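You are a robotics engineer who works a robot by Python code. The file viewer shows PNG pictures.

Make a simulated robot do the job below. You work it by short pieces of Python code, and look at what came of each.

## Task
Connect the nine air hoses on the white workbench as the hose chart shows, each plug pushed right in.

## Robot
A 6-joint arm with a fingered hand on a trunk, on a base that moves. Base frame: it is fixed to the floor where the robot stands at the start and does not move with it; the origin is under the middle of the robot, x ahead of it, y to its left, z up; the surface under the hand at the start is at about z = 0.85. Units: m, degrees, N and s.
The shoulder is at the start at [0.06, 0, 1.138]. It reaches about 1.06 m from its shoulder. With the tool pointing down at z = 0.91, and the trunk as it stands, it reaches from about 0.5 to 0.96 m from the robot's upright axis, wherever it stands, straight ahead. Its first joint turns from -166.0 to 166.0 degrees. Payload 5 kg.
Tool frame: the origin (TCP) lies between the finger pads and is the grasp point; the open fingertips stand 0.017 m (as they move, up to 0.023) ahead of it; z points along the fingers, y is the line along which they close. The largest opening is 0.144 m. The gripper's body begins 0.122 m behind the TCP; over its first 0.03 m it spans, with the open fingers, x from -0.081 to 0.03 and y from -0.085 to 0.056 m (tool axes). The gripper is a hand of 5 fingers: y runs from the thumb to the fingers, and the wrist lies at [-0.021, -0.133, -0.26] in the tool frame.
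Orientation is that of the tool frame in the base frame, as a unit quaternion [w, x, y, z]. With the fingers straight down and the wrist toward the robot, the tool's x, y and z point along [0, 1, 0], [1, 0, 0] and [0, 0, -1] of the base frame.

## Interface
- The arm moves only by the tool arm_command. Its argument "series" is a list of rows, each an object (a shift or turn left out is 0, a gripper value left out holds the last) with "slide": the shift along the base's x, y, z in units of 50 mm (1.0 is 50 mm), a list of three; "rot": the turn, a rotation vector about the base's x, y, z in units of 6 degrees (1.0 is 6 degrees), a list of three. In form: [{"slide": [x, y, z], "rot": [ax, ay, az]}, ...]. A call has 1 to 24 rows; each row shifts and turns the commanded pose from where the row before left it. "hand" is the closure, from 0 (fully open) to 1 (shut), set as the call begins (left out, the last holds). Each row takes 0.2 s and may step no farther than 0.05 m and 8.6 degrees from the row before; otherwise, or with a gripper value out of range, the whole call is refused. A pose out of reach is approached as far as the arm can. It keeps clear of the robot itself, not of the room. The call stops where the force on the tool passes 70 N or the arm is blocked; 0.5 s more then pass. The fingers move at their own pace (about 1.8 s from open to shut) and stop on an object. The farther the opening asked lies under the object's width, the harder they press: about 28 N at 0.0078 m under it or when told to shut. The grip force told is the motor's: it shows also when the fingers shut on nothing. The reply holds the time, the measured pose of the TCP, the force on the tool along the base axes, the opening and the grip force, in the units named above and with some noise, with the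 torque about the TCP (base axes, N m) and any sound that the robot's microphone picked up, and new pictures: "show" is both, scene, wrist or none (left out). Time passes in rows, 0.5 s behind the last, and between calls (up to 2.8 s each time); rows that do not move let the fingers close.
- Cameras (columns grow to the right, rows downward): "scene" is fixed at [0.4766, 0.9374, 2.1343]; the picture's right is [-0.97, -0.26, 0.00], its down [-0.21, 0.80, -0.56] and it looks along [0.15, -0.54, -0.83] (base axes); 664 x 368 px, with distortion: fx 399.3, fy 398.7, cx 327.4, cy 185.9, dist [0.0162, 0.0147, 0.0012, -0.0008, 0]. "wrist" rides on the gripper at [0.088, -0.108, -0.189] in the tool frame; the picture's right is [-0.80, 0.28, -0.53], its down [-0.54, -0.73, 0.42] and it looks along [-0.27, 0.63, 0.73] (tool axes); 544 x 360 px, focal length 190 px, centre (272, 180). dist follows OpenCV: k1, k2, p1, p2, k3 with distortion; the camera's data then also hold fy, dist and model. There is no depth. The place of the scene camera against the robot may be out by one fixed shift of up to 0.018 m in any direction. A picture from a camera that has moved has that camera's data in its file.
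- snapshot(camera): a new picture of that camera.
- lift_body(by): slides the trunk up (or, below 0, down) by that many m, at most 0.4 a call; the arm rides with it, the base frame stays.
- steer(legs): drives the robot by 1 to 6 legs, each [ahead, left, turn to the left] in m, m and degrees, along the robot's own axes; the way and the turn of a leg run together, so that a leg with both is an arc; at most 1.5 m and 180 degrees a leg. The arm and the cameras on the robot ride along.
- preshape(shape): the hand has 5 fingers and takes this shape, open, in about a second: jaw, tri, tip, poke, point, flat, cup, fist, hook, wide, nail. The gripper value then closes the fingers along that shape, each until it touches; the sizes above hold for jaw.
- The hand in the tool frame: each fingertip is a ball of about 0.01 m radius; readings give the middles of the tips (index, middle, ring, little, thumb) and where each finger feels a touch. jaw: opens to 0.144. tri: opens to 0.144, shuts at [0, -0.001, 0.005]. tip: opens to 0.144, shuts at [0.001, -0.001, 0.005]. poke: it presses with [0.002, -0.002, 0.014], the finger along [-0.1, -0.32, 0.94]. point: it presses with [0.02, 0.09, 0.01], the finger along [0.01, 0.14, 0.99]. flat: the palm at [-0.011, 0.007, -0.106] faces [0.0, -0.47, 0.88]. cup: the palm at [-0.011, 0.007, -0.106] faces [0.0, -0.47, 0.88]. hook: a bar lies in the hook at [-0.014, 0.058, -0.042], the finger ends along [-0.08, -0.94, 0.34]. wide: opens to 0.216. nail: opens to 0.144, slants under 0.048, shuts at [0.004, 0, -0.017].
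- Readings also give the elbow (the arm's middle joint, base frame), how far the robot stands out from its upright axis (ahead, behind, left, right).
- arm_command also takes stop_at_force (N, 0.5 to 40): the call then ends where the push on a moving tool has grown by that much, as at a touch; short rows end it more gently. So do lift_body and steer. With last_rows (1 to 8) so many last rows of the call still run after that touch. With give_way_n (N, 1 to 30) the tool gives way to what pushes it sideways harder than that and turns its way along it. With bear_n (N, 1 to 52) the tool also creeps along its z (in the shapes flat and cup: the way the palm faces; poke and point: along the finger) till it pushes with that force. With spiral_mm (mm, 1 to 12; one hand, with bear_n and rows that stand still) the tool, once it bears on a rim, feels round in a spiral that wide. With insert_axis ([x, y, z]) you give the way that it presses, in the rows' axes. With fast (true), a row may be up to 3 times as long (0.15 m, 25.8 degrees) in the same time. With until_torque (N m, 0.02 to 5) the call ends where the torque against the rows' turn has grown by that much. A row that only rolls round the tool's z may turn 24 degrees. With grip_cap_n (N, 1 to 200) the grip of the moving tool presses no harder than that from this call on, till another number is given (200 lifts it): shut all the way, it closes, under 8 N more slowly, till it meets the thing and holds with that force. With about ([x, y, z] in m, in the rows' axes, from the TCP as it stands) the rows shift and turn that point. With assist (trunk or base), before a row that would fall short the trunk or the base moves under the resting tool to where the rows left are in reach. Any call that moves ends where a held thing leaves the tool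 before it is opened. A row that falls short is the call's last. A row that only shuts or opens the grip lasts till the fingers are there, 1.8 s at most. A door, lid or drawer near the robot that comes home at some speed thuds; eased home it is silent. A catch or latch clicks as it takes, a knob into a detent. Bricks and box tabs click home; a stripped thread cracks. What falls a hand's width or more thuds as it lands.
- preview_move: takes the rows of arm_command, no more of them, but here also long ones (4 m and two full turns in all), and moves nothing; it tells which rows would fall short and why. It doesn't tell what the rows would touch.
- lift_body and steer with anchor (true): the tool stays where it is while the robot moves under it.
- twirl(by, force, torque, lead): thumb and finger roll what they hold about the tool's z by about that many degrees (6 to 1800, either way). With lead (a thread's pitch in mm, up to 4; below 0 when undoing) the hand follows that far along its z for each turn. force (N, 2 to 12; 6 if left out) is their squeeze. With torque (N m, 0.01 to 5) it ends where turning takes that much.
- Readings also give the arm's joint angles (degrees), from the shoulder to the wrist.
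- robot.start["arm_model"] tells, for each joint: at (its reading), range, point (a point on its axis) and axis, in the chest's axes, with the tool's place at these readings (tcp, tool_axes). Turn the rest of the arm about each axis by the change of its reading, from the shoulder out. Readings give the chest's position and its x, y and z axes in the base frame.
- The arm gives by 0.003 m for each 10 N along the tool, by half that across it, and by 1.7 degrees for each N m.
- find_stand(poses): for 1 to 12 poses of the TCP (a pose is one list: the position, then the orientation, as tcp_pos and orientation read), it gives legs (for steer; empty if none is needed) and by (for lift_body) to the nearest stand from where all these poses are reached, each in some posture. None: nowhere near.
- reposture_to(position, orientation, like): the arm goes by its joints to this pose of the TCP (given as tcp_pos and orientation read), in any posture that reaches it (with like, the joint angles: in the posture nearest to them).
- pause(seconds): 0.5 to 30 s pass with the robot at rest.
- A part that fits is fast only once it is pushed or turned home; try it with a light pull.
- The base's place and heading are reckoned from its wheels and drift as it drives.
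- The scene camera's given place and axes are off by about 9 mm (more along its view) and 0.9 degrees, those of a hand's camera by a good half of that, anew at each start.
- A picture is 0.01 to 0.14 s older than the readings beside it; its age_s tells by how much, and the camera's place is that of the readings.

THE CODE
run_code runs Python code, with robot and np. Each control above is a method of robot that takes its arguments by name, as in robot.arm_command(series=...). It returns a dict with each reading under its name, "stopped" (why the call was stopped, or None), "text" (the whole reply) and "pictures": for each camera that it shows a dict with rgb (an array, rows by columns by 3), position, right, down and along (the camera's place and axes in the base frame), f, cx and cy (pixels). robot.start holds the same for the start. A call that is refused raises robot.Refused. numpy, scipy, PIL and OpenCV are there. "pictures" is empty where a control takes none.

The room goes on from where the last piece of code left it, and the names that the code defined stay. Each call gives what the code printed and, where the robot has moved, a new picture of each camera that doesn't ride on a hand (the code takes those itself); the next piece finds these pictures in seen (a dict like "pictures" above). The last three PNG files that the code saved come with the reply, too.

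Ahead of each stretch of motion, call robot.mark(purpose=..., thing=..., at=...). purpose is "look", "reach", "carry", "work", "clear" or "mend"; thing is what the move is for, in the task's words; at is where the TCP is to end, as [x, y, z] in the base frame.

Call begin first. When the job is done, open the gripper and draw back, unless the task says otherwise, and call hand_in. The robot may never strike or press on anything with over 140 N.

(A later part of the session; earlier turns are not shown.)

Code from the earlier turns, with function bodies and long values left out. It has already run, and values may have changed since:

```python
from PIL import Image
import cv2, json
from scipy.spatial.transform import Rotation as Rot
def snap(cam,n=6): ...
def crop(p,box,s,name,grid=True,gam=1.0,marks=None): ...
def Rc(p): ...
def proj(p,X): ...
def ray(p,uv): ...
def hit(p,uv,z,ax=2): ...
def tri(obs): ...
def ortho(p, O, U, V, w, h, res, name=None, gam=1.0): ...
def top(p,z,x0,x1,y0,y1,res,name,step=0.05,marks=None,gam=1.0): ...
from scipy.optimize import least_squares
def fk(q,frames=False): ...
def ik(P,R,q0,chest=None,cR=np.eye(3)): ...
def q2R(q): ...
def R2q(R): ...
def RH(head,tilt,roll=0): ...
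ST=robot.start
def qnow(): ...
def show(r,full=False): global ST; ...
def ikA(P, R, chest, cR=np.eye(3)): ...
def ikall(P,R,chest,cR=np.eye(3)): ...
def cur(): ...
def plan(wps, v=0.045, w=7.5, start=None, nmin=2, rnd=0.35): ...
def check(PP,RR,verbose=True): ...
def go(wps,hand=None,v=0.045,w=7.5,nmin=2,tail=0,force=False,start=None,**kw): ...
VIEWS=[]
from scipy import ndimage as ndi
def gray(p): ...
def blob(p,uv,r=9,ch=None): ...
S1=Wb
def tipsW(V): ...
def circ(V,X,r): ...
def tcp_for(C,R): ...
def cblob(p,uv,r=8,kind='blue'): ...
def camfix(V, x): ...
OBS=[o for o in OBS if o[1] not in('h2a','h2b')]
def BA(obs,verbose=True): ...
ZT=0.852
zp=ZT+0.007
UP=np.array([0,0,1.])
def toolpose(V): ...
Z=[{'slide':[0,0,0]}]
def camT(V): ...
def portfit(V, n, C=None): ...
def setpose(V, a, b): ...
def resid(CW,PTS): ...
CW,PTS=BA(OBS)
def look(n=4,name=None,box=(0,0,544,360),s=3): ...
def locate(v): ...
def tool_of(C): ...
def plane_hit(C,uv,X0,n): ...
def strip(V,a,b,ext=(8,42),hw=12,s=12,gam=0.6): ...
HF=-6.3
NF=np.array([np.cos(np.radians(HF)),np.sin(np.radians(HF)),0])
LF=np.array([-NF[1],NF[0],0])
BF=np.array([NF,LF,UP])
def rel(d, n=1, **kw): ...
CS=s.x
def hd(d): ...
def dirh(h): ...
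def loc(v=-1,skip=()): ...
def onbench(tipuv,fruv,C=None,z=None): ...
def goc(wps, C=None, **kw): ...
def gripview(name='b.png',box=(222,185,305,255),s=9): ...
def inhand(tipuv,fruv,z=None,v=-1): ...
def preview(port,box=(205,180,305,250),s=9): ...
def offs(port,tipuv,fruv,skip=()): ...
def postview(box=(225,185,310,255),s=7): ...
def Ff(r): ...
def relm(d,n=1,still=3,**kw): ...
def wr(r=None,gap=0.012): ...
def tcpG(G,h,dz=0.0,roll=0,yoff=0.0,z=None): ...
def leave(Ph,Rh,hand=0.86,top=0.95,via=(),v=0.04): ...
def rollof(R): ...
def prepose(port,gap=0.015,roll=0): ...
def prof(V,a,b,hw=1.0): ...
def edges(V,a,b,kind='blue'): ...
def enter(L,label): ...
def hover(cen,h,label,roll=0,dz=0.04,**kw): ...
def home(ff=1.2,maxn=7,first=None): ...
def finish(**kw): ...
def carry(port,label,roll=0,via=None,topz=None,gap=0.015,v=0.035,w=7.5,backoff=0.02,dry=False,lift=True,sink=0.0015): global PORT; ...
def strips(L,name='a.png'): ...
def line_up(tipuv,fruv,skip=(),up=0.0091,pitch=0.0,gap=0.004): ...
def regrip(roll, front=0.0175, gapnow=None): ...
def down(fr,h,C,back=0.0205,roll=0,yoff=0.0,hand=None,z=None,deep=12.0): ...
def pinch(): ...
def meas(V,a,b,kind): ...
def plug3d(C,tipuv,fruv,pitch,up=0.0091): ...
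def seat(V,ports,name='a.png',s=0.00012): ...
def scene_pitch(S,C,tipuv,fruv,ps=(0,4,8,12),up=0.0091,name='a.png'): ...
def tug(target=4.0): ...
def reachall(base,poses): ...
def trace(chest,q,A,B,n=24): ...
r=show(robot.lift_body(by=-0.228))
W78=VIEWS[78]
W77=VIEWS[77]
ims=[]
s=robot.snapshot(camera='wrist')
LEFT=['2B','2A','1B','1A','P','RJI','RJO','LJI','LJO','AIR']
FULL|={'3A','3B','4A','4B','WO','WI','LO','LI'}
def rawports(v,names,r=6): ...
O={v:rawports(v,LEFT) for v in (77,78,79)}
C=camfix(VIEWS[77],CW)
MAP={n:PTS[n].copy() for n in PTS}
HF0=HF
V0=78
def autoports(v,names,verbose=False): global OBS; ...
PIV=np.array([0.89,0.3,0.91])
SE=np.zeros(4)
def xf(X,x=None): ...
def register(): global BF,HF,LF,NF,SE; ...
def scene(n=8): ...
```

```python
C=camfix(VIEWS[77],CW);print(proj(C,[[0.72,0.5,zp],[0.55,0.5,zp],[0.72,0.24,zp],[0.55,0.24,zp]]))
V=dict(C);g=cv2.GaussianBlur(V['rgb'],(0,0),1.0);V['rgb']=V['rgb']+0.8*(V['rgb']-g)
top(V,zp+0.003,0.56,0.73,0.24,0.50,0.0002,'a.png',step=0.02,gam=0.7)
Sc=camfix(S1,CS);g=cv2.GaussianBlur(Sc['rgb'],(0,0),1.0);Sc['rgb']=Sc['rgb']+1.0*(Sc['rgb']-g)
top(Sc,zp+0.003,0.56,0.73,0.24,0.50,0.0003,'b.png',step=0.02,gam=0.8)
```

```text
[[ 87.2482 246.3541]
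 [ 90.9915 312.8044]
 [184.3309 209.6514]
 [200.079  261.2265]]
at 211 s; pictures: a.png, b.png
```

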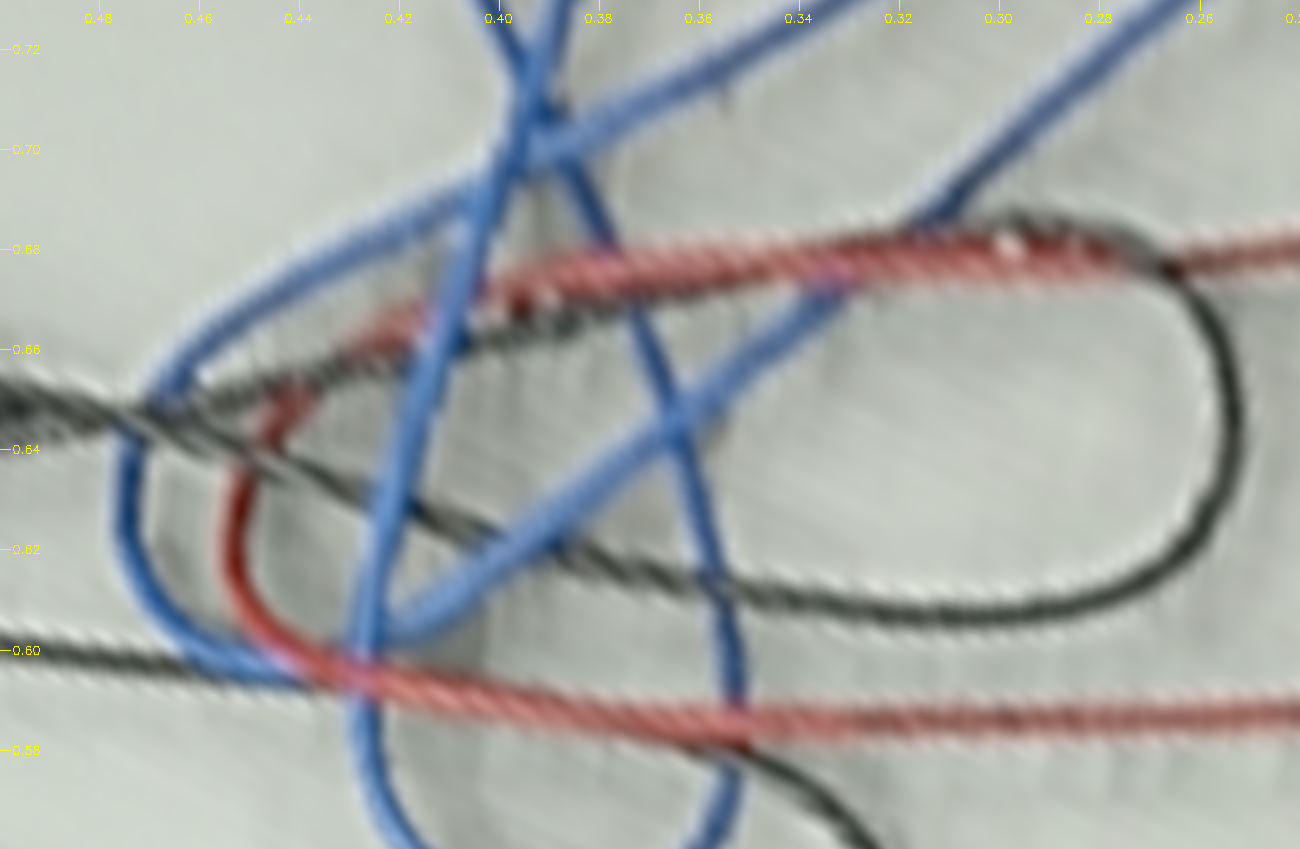

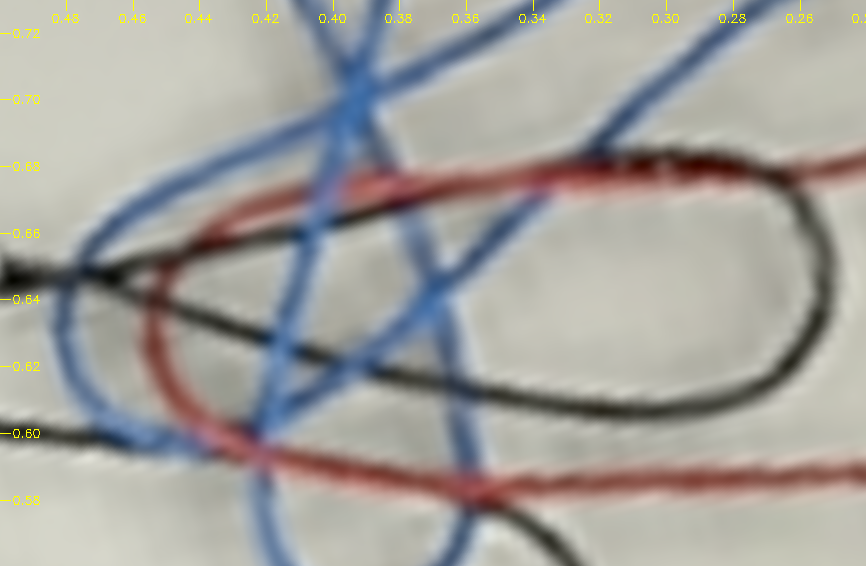

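```python
def tcpH(G,h,dz,tilt=5,roll=0):
    R=RH(h,tilt,roll);return np.array([G[0],G[1],ZT+0.011+dz])-R@np.array([0.0035,-0.002,-0.0165]),R
G=xf([0.643,0.253,zp]);print(G)
Ph,Rh=tcpH(G,-3,0.04)
robot.mark(purpose='reach',thing='black hose for 2B, its bend',at=[float(x) for x in Ph-[0,0,0.04]])
rows,PP,RR=plan([(Ph,Rh)]);print(robot.preview_move(series=rows)['text'])
r=go([(Ph*0.7+cur()[0]*0.3+[0,0,0.02],RH(10,10,2)),(Ph,Rh)],hand=0.86)
W=look();crop(W,(150,150,340,360),5,'b.png',gam=0.7);print(r['joint angles'])
```

```text
[0.6461 0.2568 0.8598]
every row is in reach
fingertips at the last pose, as now bent (base frame): [[0.645, 0.236, 0.901], [0.626, 0.261, 0.953], [0.603, 0.267, 0.961], [0.586, 0.27, 0.969], [0.646, 0.273, 0.904]]
ik ok True rows 9 end [  1.   4. 117. -63.  74.  95.] maxstep 6.1
t 214.1 tcp [0.6409, 0.2529, 0.8892] F [-0.2, 1.0, -0.8] T [0.0, -0.02, -0.02] w 0.0177 gf 0.1 stop None {}
view 80
[0.7, 3.8, 0.0, 117.6, -63.6, 74.3, 94.7]
at 214 s; pictures: scene, b.png
```

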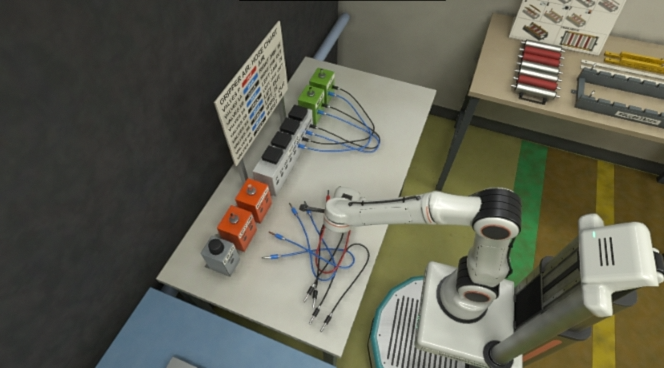

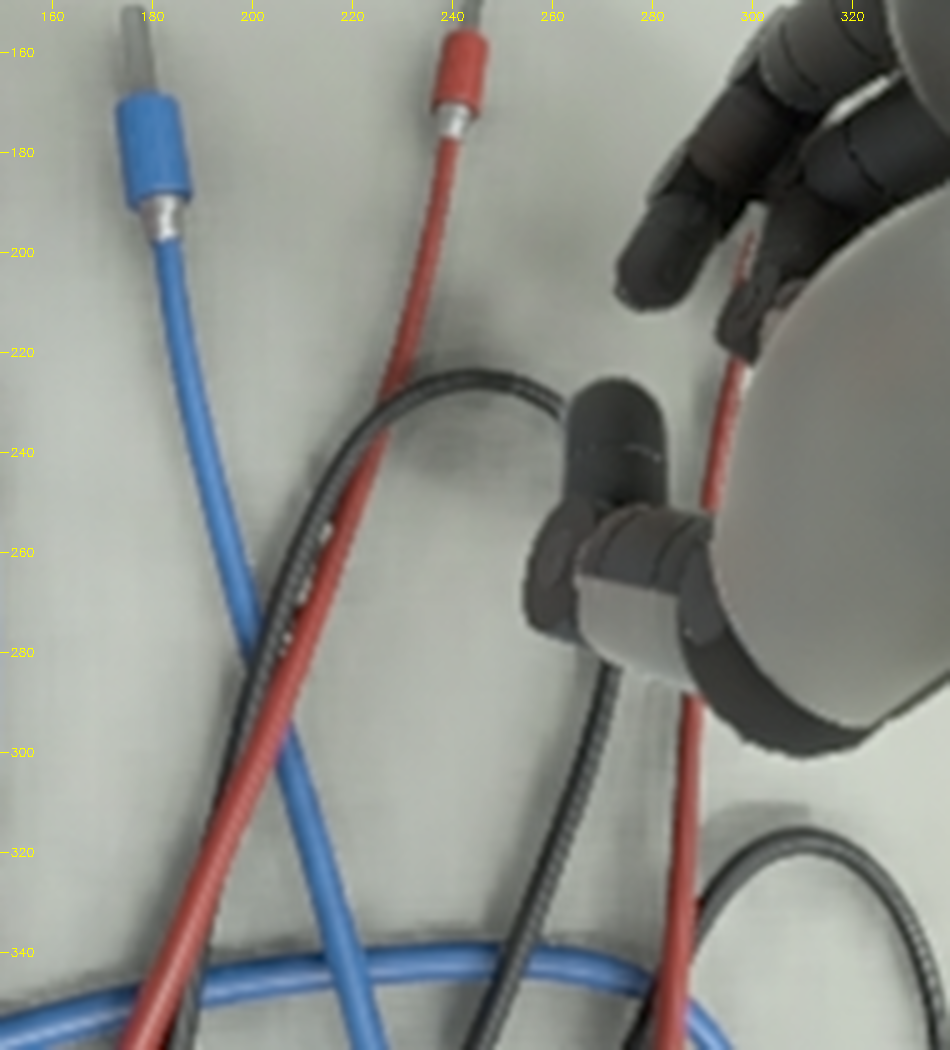

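```python
def oldcam(v):
    p=camfix(VIEWS[v],CW) if isinstance(v,int) else dict(v);Rz=Rot.from_euler('z',SE[3],degrees=True)
    p['position']=xf(p['position'])
    for k in('right','down','along'): p[k]=Rz.apply(p[k])
    return p
def curveh(C,uvs,others,zs=np.arange(0.853,0.885,0.002)):
    for z in zs:
        X=hit(C,np.array(uvs,float),z);s=[]
        for O in others:
            uv=proj(O,X);s.append(ndi.map_coordinates(O['rgb'].mean(2),[uv[:,1],uv[:,0]],order=1).mean())
        print('%.3f'%z,np.round(s),end=' | ')
C=loc();register();C=locate(80)
uvs=[(232,228.5),(238,226),(245,225.2),(252,226.5),(259,229.8)]
curveh(C,uvs,[oldcam(77),oldcam(0),oldcam(camfix(S1,CS))])
print();print(hit(C,np.array(uvs,float),0.863))
```

```text
loc [-0.56  0.66 -0.49 -0.01  0.04  0.05] n 5 rms 0.59
SE [2.8453 3.831  0.8165 0.1851] sd [0.7967 0.727  0.716  0.1043] views 3
loc [-0.25  0.38 -0.27 -0.02  0.01  0.03] n 5 rms 0.36
0.853 [112. 136. 106.] | 0.855 [106. 134. 103.] | 0.857 [ 97. 129.  99.] | 0.859 [ 84. 118.  95.] | 0.861 [72. 89. 91.] | 0.863 [64. 50. 87.] | 0.865 [65. 39. 87.] | 0.867 [76. 69. 90.] | 0.869 [ 88. 102.  92.] | 0.871 [101. 116.  95.] | 0.873 [106. 118. 100.] | 0.875 [112. 122. 106.] | 0.877 [118. 122. 110.] | 0.879 [121. 122. 114.] | 0.881 [124. 122. 118.] | 0.883 [125. 120. 122.] | 0.885 [128. 114. 126.] | 
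[[0.678  0.2694 0.863 ]
 [0.6724 0.2635 0.863 ]
 [0.6647 0.2588 0.863 ]
 [0.6557 0.2564 0.863 ]
 [0.6456 0.2564 0.863 ]]
at 214 s; pictures: none, as the robot has not moved
```

```python
P,R=tcpH([0.650,0.2562],0,0.0035)
goc([(P+[0,0,0.012],R),(P,R)],C,v=0.02)
r=show(robot.arm_command(series=Z*3,hand=1.0,grip_cap_n=12));print(r['fingertips'][0],r['fingertips'][4])
W=gripview(box=(215,175,320,275),s=7)
```

```text
ik ok True rows 3 end [  1.   7. 120. -64.  67.  99.] maxstep 4.1
t 215.1 tcp [0.6487, 0.2565, 0.8465] F [0.2, 0.0, -0.1] T [-0.01, 0.03, 0.03] w 0.0177 gf 0.1 stop None {}
t 216.8 tcp [0.6487, 0.2547, 0.8479] F [-0.7, -0.6, -0.6] T [-0.01, 0.01, -0.04] w 0.0 gf 12.0 stop None {'mean force': [0.03, -0.14, 0.17]}
[0.005, 0.0086, -0.0158] [0.0034, -0.0131, -0.0178]
view 81
at 217 s; pictures: scene, b.png
```

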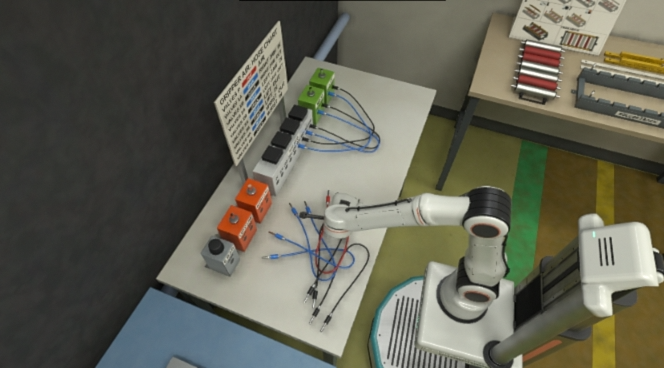

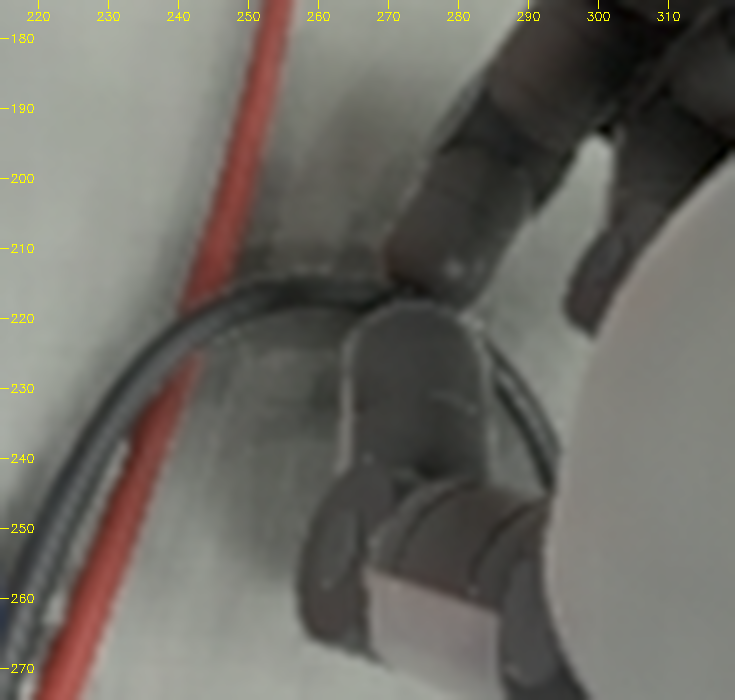

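```python
import inspect
S0=scene(12)
top(S0,0.86,0.42,1.0,-0.05,0.70,0.0006,'a.png')
W=look(6,'b.png',s=2)
print(PTS)
```

```text
view 82
{'3A': array([ 0.8705, -0.0051,  0.9104]), '3B': array([ 0.8664, -0.0427,  0.9108]), '4A': array([ 0.8624, -0.0807,  0.9104]), '4B': array([ 0.8582, -0.1184,  0.9106]), 'LI': array([ 0.8316, -0.3665,  0.9105]), 'LO': array([ 0.8363, -0.3229,  0.9104]), 'WI': array([ 0.8443, -0.2472,  0.9105]), 'WO': array([ 0.8491, -0.2037,  0.9105]), '2B': array([0.8746, 0.0327, 0.9104]), '2A': array([0.8786, 0.0704, 0.9104]), '1B': array([0.8826, 0.1082, 0.9104]), '1A': array([0.8867, 0.1458, 0.9104]), 'P': array([0.8907, 0.1835, 0.9104]), 'RJI': array([0.8998, 0.2687, 0.9104]), 'RJO': array([0.9045, 0.3122, 0.9104]), 'LJI': array([0.9126, 0.3878, 0.9104]), 'LJO': array([0.9172, 0.4312, 0.9104]), 'AIR': array([0.9265, 0.5174, 0.9104])}
at 217 s; pictures: a.png, b.png
```

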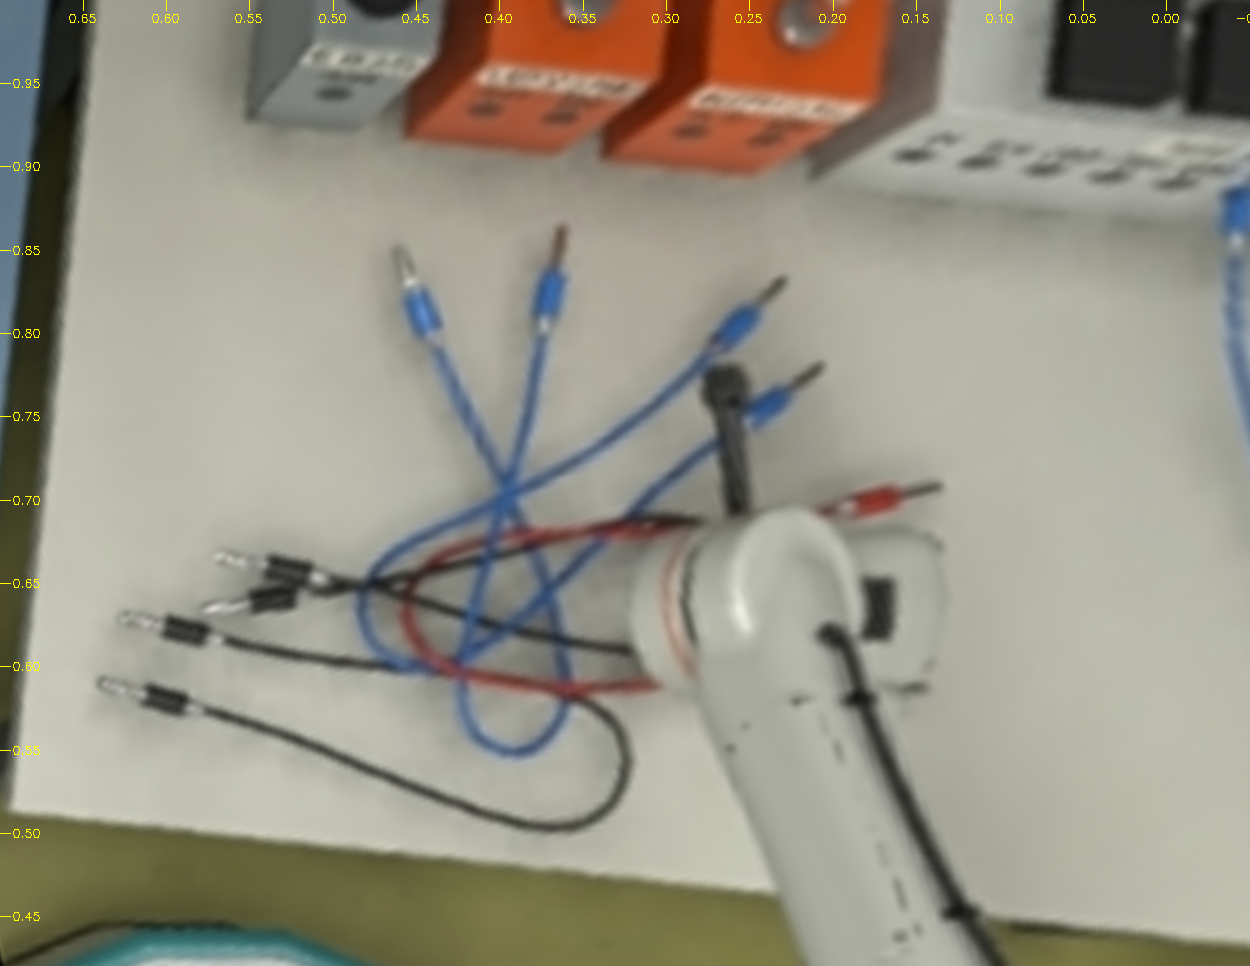

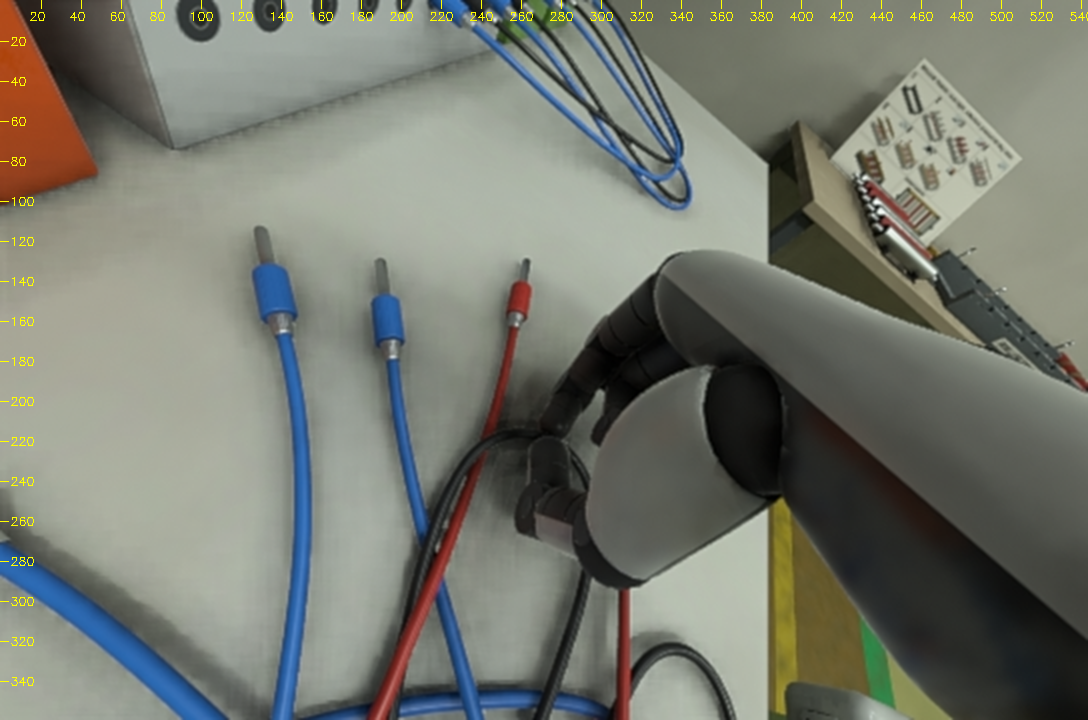

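```python
W=look(16);crop(W,(240,190,310,260),13,'b.png',gam=0.5)
C=camfix(W,CW)
P,R=cur()
print(ST['fingertips'], ST['text'])
print(proj(C,np.array(ST['fingertips'][0])) if False else '')
```

```text
view 83
[[0.005, 0.0086, -0.0158], [-0.0114, -0.0053, -0.0757], [-0.0346, -0.0098, -0.086], [-0.0507, -0.01, -0.0947], [0.0034, -0.0131, -0.0178]] t: 216.8
tcp_pos: [0.6487, 0.2547, 0.8479]
orientation: [-0.002, 0.999, -0.004, 0.042]
wrist_force: [-0.7, -0.6, -0.6]
mean force: [0.03, -0.14, 0.17]
torque: [-0.01, 0.01, -0.04]
gripper_width: 0.0
finger_force: 12.0
shape: nail
fingertips: [[0.005, 0.0086, -0.0158], [-0.0114, -0.0053, -0.0757], [-0.0346, -0.0098, -0.086], [-0.0507, -0.01, -0.0947], [0.0034, -0.0131, -0.0178]]
joint angles: [1.0, 7.2, 0.0, 119.7, -63.5, 67.6, 99.2]
elbow: [0.2522, 0.393, 1.3239]
joints allow a turn about the tool's z of: [150.0, -60.0]
trunk travel left (down, up): [-0.385, 0.205]
robot x, y, heading: [0.1088, 0.397, -0.1]
stands out: [0.625, 0.319, 0.319, 0.319]
chest position: [0.1122, 0.3934, 0.9748]
chest axes: [[1.0, 0.0021, -0.0008], [-0.0021, 1.0, -0.0002], [0.0008, 0.0002, 1.0]]
at 217 s; pictures: b.png
```

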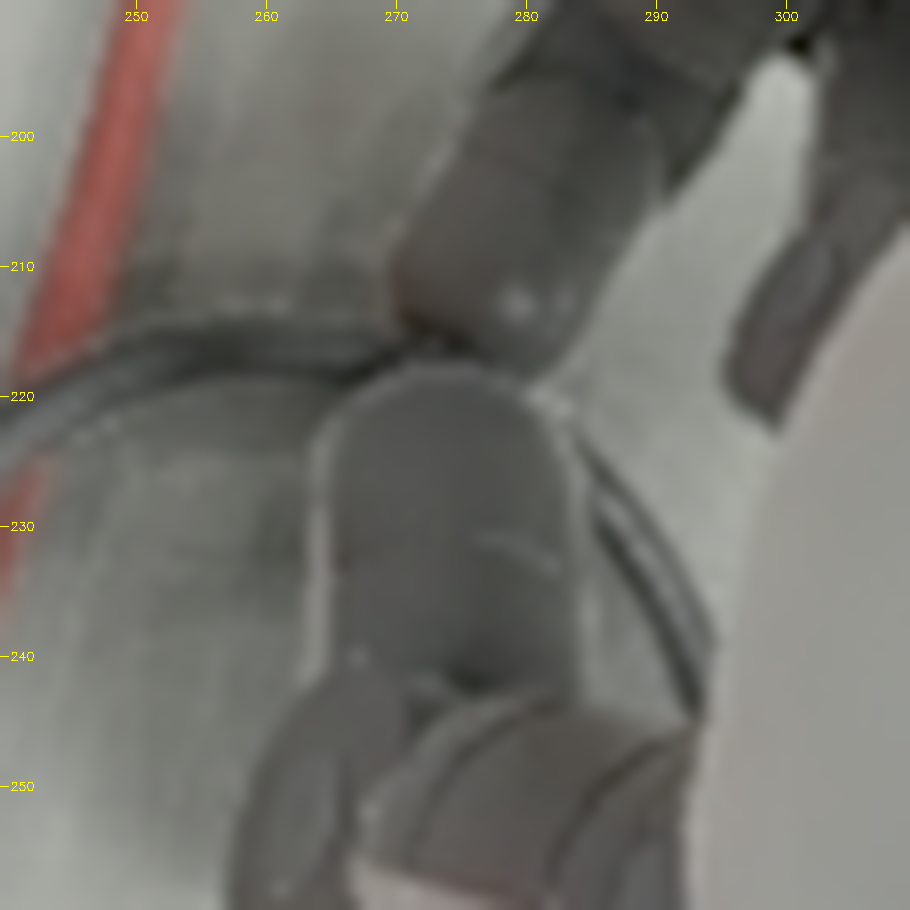

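```python
P,R=cur()
robot.mark(purpose='carry',thing='black hose for 2B, out of the pile',at=[0.60,0.05,0.90])
go([(P+[0,-0.003,0.012],R),(P+[0,-0.015,0.03],R)],v=0.02)
W=look(6);crop(W,(160,130,400,330),4,'b.png',gam=0.6)
```

```text
ik ok True rows 3 end [  3.   5. 118. -63.  70.  94.] maxstep 2.9
t 218.0 tcp [0.6508, 0.2404, 0.8778] F [0.1, 0.9, -0.1] T [0.02, 0.03, 0.01] w 0.0 gf 12.3 stop None {}
view 84
at 218 s; pictures: scene, b.png
```

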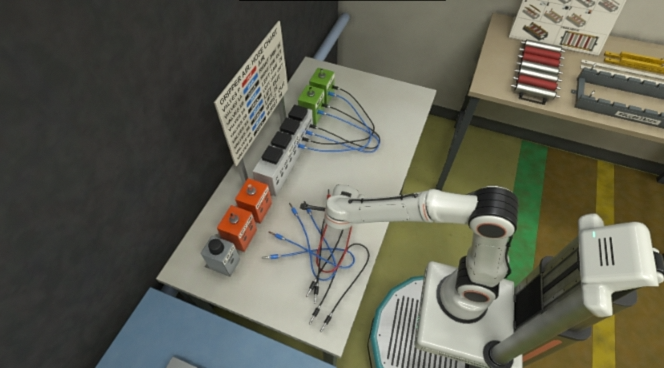

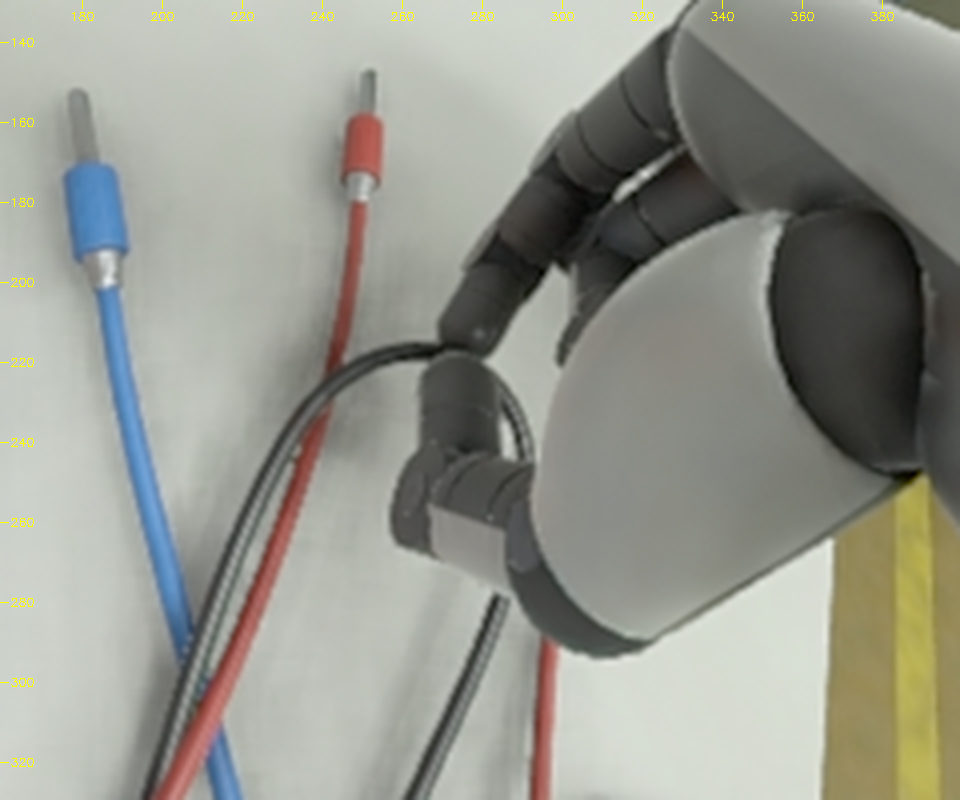

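```python
P,R=cur()
go([(np.array([0.66,0.13,0.885]),R)],v=0.025)
W=look(6);crop(W,(0,60,400,360),3,'b.png',gam=0.7)
S=scene(8);top(S,0.86,0.42,1.0,-0.05,0.70,0.0006,'a.png')
```

```text
ik ok True rows 6 end [ 16.   9. 112. -61.  62.  85.] maxstep 2.9
t 219.7 tcp [0.6586, 0.1282, 0.8843] F [-0.1, 1.2, -0.7] T [-0.01, -0.06, 0.01] w 0.0 gf 11.8 stop None {}
view 85
at 220 s; pictures: scene, b.png, a.png
```

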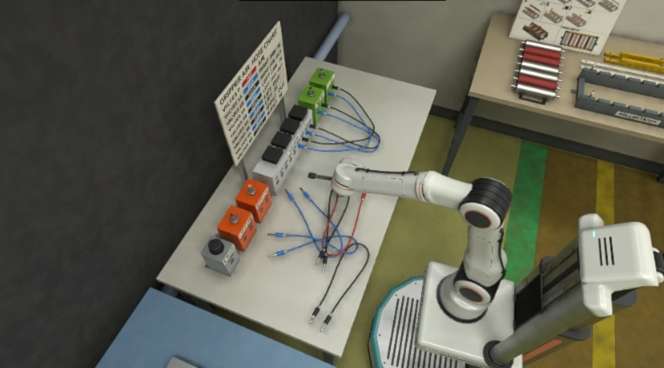

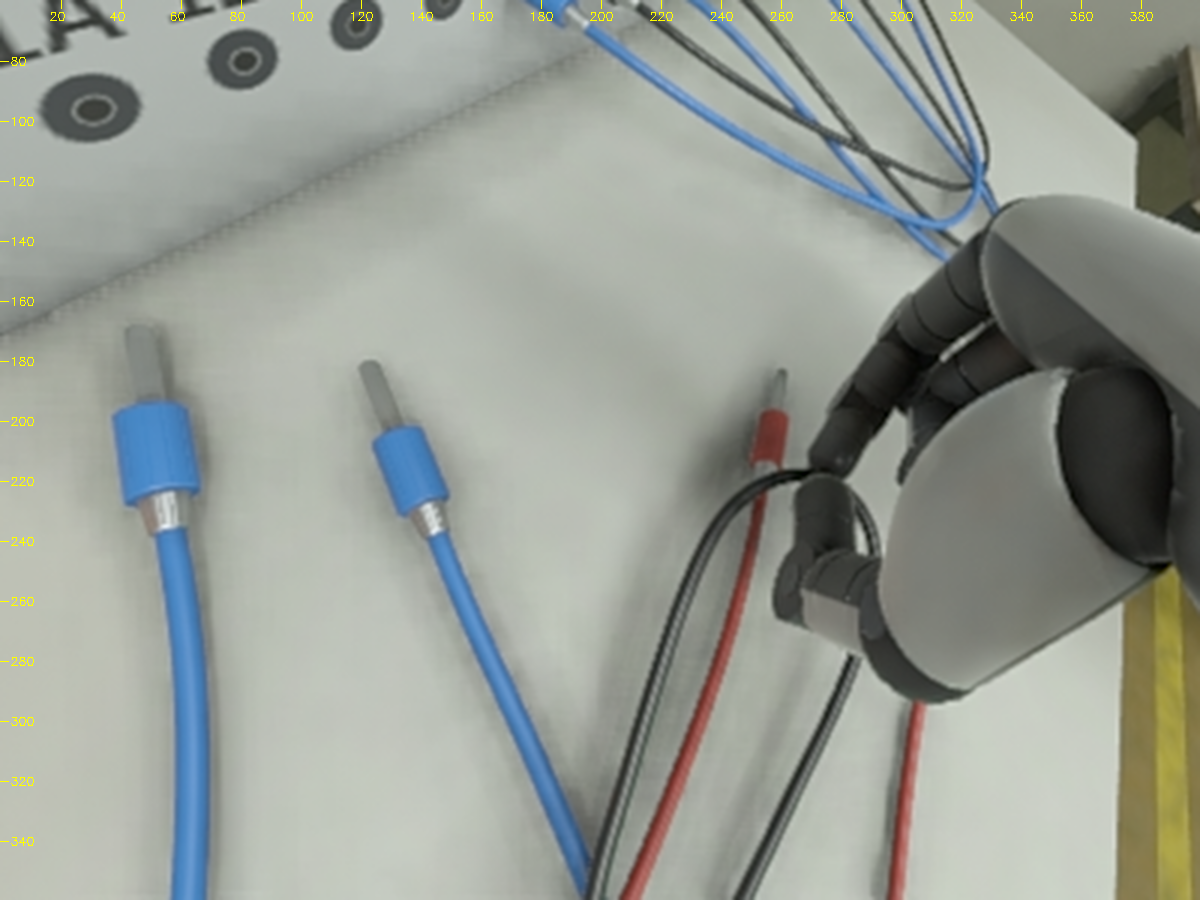

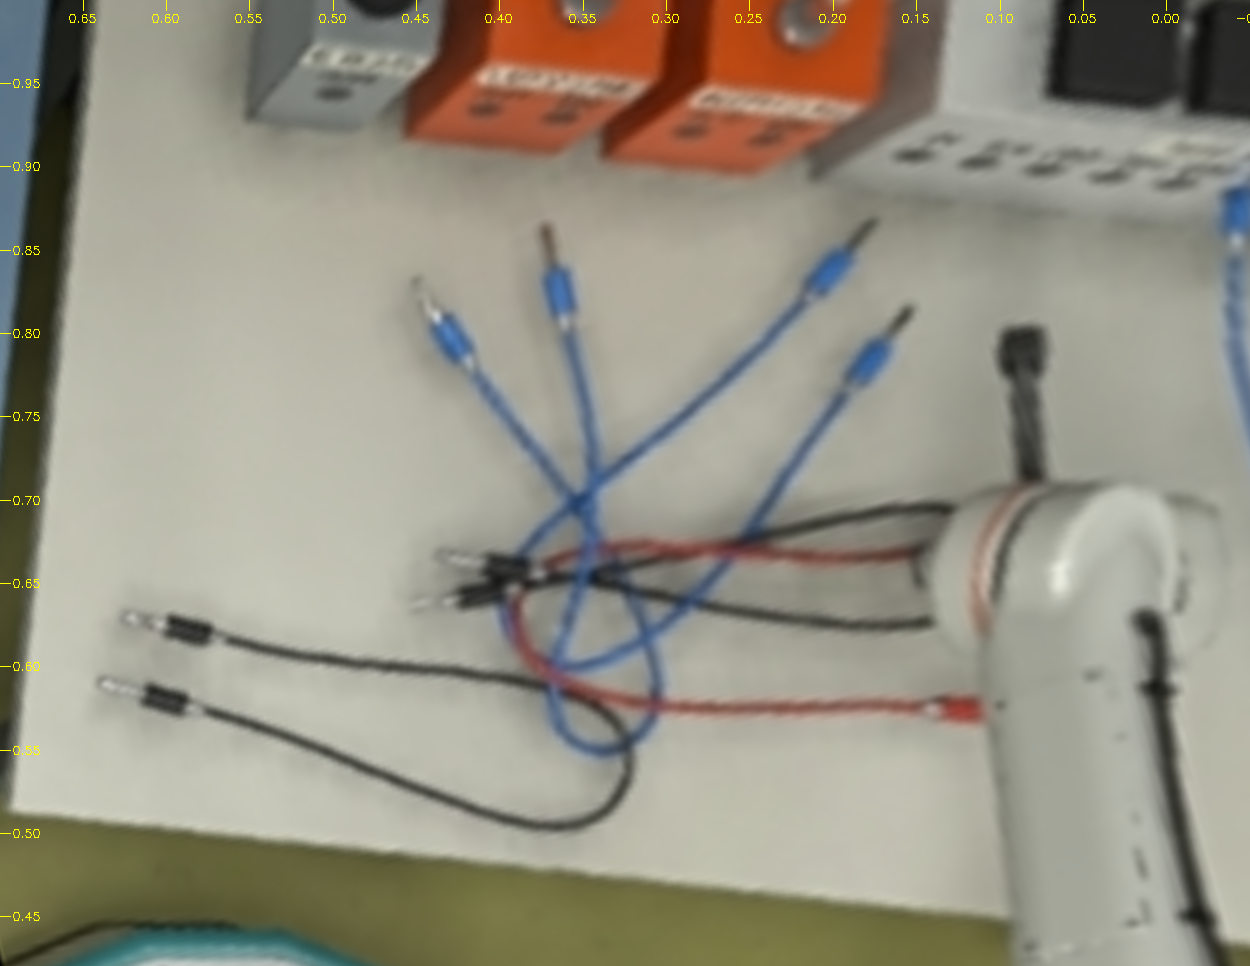

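```python
P,R=cur()
robot.mark(purpose='carry',thing='black hose for 2B, up out of the pile',at=[0.66,0.29,1.19])
go([(np.array([0.66,0.145,0.97]),R),(np.array([0.66,0.20,1.05]),R),(np.array([0.66,0.25,1.10]),R)],v=0.03)
W=look(6);crop(W,(100,100,400,360),4,'b.png',gam=0.7)
S=scene(8);crop(S,(230,130,420,340),5,'a.png')
```

```text
ik ok True rows 10 end [  1.  -1.  92. -69. 102.  62.] maxstep 5.3
t 222.7 tcp [0.6615, 0.2514, 1.1009] F [0.1, -0.2, -1.3] T [-0.01, 0.05, -0.01] w 0.0 gf 12.3 stop None {}
view 86
at 225 s; pictures: scene, b.png, a.png
```

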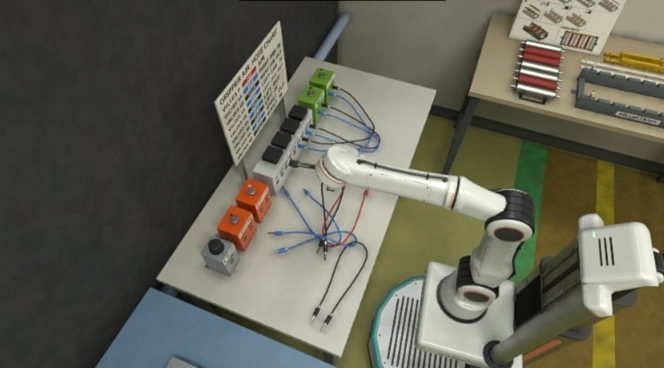

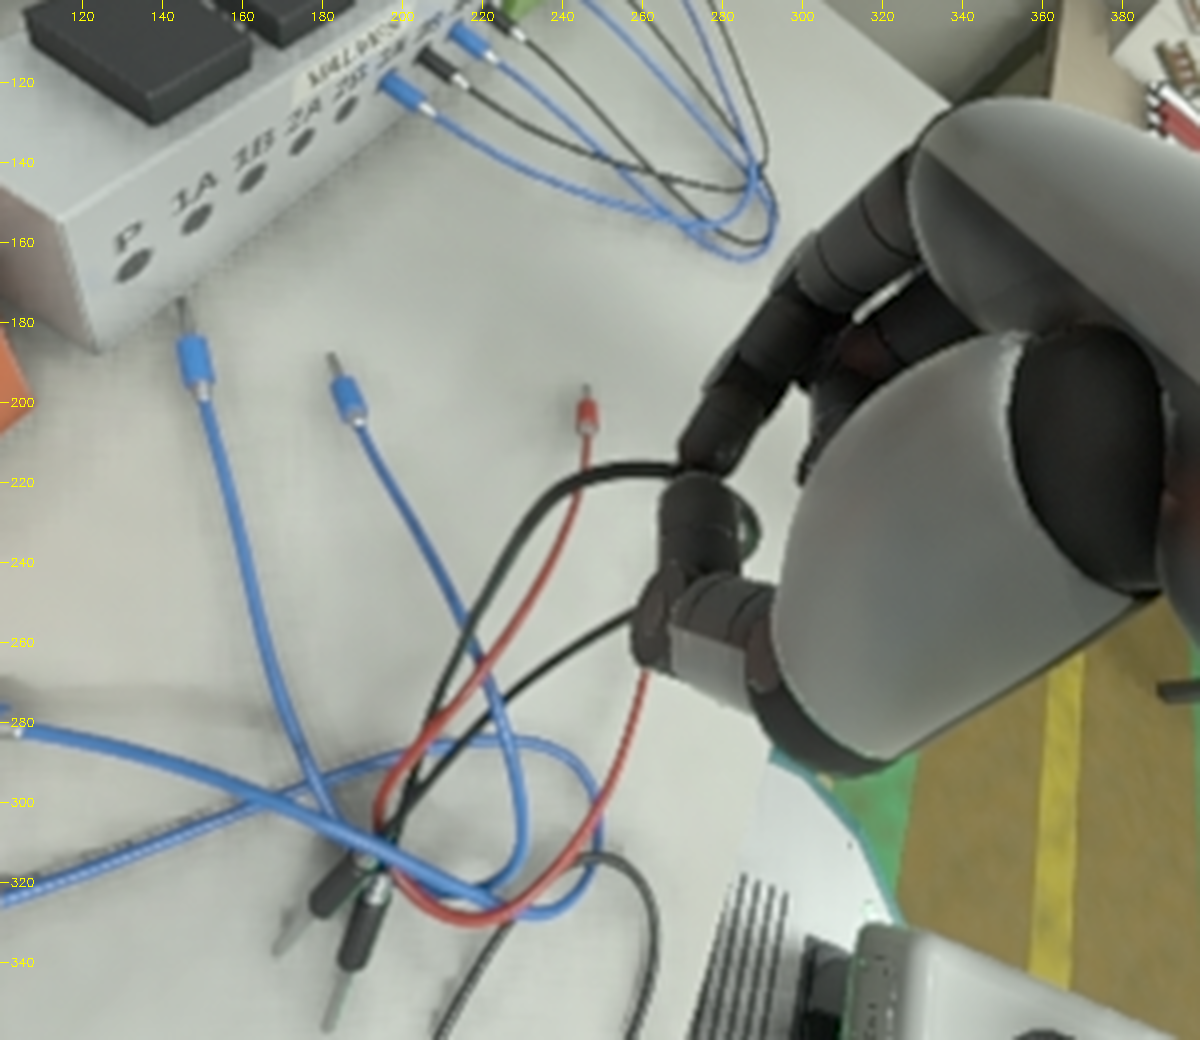

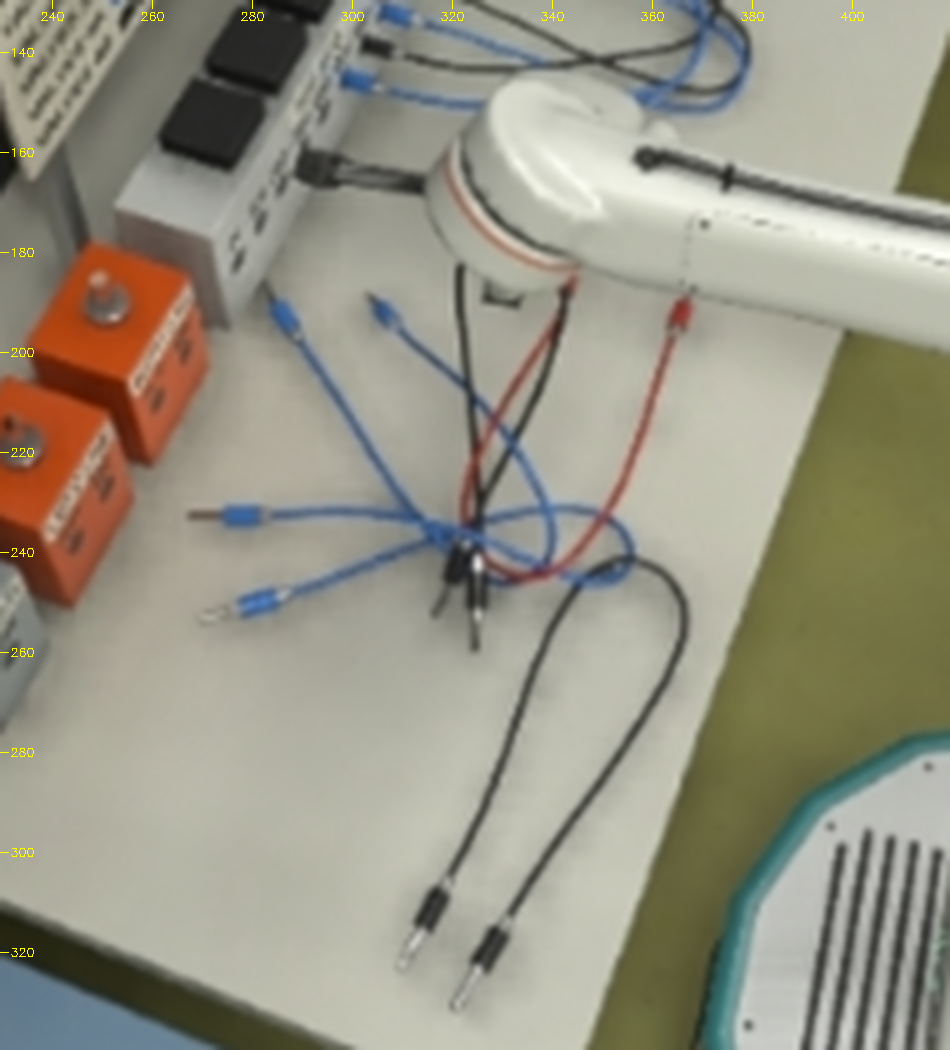

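```python
W=look(16);crop(W,(150,260,280,360),9,'b.png',gam=0.7)
S=scene(16);crop(S,(290,205,375,270),13,'a.png',gam=0.8)
C=camfix(W,CW)
def ray(C,uv):
    p=hit(C,uv,0.0);d=p-C['position'];return np.array(C['position']),d/np.linalg.norm(d)
def tri(C1,uv1,C2,uv2):
    o1,d1=ray(C1,uv1);o2,d2=ray(C2,uv2)
    t=np.linalg.lstsq(np.c_[d1,-d2],o2-o1,rcond=None)[0];a=o1+t[0]*d1;b=o2+t[1]*d2
    return np.round((a+b)/2,3),round(float(np.linalg.norm(a-b))*1000,1)
print(tri(C,(190,334),S,(325,247)),tri(C,(182,322),S,(320.5,243)),tri(C,(181,356),S,(324.5,259)),tri(C,(168,337),S,(316.5,252)))
print(tri(C,(148,191),S,(286.5,193)),tri(C,(186,198),S,(306,192)))
crop(W,(0,0,544,360),2,'c.png')
```

```text
view 87
Traceback (most recent call last):
  File "code120", line 5, in ray
    p=hit(C,uv,0.0);d=p-C['position'];return np.array(C['position']),d/np.linalg.norm(d)
  File "code3", line 16, in hit
    d=ray(p,uv); t=(z-p['position'][ax])/d[...,ax]
  File "code120", line 5, in ray
    p=hit(C,uv,0.0);d=p-C['position'];return np.array(C['position']),d/np.linalg.norm(d)
  File "code3", line 16, in hit
    d=ray(p,uv); t=(z-p['position'][ax])/d[...,ax]
RecursionError: maximum recursion depth exceeded
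at 225 s; pictures: b.png, a.png
```

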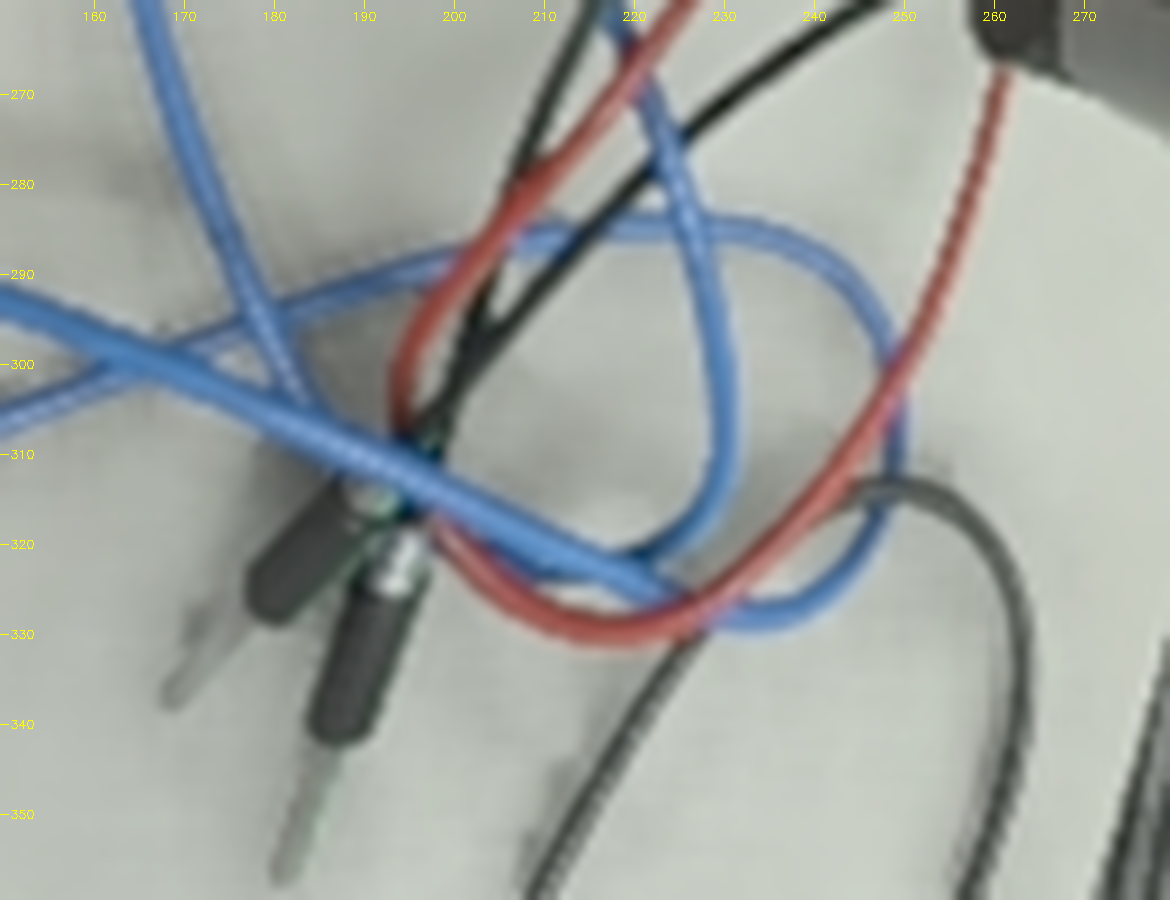

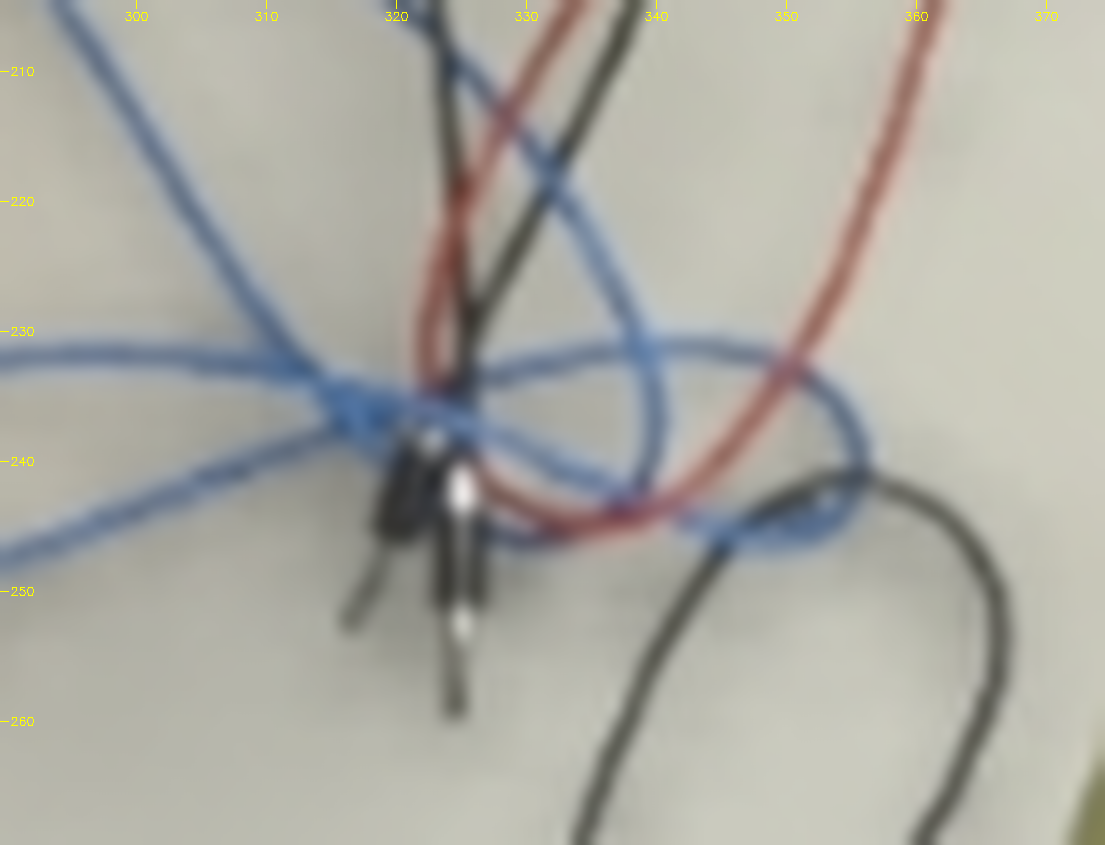

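```python
import linecache,re
for i in range(1,120):
    L=linecache.getlines('code%d'%i)
    for j,l in enumerate(L):
        if re.match(r'def (ray|tri)\(',l):
            k=j+1
            while k<len(L) and L[k].startswith(' '): k+=1
            print('code',i);print(''.join(L[j:k]))
```

```text
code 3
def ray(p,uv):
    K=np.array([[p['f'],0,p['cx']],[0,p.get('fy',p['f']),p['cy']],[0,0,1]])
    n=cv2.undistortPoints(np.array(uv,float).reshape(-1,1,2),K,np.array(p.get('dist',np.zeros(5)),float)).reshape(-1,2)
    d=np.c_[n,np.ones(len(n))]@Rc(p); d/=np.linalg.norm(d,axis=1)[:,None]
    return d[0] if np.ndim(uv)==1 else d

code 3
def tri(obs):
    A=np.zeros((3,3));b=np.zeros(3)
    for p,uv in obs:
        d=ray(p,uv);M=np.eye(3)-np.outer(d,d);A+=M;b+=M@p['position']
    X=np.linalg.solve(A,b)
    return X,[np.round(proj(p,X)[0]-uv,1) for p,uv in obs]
at 225 s; pictures: none, as the robot has not moved
```

```python
def ray(p,uv):
    K=np.array([[p['f'],0,p['cx']],[0,p.get('fy',p['f']),p['cy']],[0,0,1]])
    n=cv2.undistortPoints(np.array(uv,float).reshape(-1,1,2),K,np.array(p.get('dist',np.zeros(5)),float)).reshape(-1,2)
    d=np.c_[n,np.ones(len(n))]@Rc(p); d/=np.linalg.norm(d,axis=1)[:,None]
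    return d[0] if np.ndim(uv)==1 else d
def tri(obs):
    A=np.zeros((3,3));b=np.zeros(3)
    for p,uv in obs:
        d=ray(p,uv);M=np.eye(3)-np.outer(d,d);A+=M;b+=M@p['position']
    X=np.linalg.solve(A,b)
    return X,[np.round(proj(p,X)[0]-uv,1) for p,uv in obs]
for a,b in [((190,334),(325,247)),((182,322),(320.5,243)),((181,356),(324.5,259)),((168,337),(316.5,252)),((148,191),(286.5,193)),((186,198),(306,192)),((194,322),(325,242))]:
    print(tri([(C,a),(S,b)]))
crop(W,(0,0,544,360),2,'c.png')
print(W['age_s'] if 'age_s' in W else '')
```

```text
(array([0.6522, 0.3791, 0.8838]), [array([ 1. , -0.3]), array([-0.4,  0.1])])
(array([0.6717, 0.3686, 0.8827]), [array([ 1.4, -0.4]), array([-0.6,  0.1])])
(array([0.6455, 0.4097, 0.856 ]), [array([ 1. , -0.3]), array([-0.4,  0.1])])
(array([0.6787, 0.3934, 0.8588]), [array([ 1. , -0.2]), array([-0.4,  0.1])])
(array([0.8511, 0.2003, 0.8746]), [array([0., 0.]), array([ 0., -0.])])
(array([0.7833, 0.1748, 0.8715]), [array([ 0.1, -0. ]), array([-0., -0.])])
(array([0.656 , 0.3636, 0.8898]), [array([ 0.6, -0.2]), array([-0.2,  0.1])])
0.028
at 225 s; pictures: c.png
```

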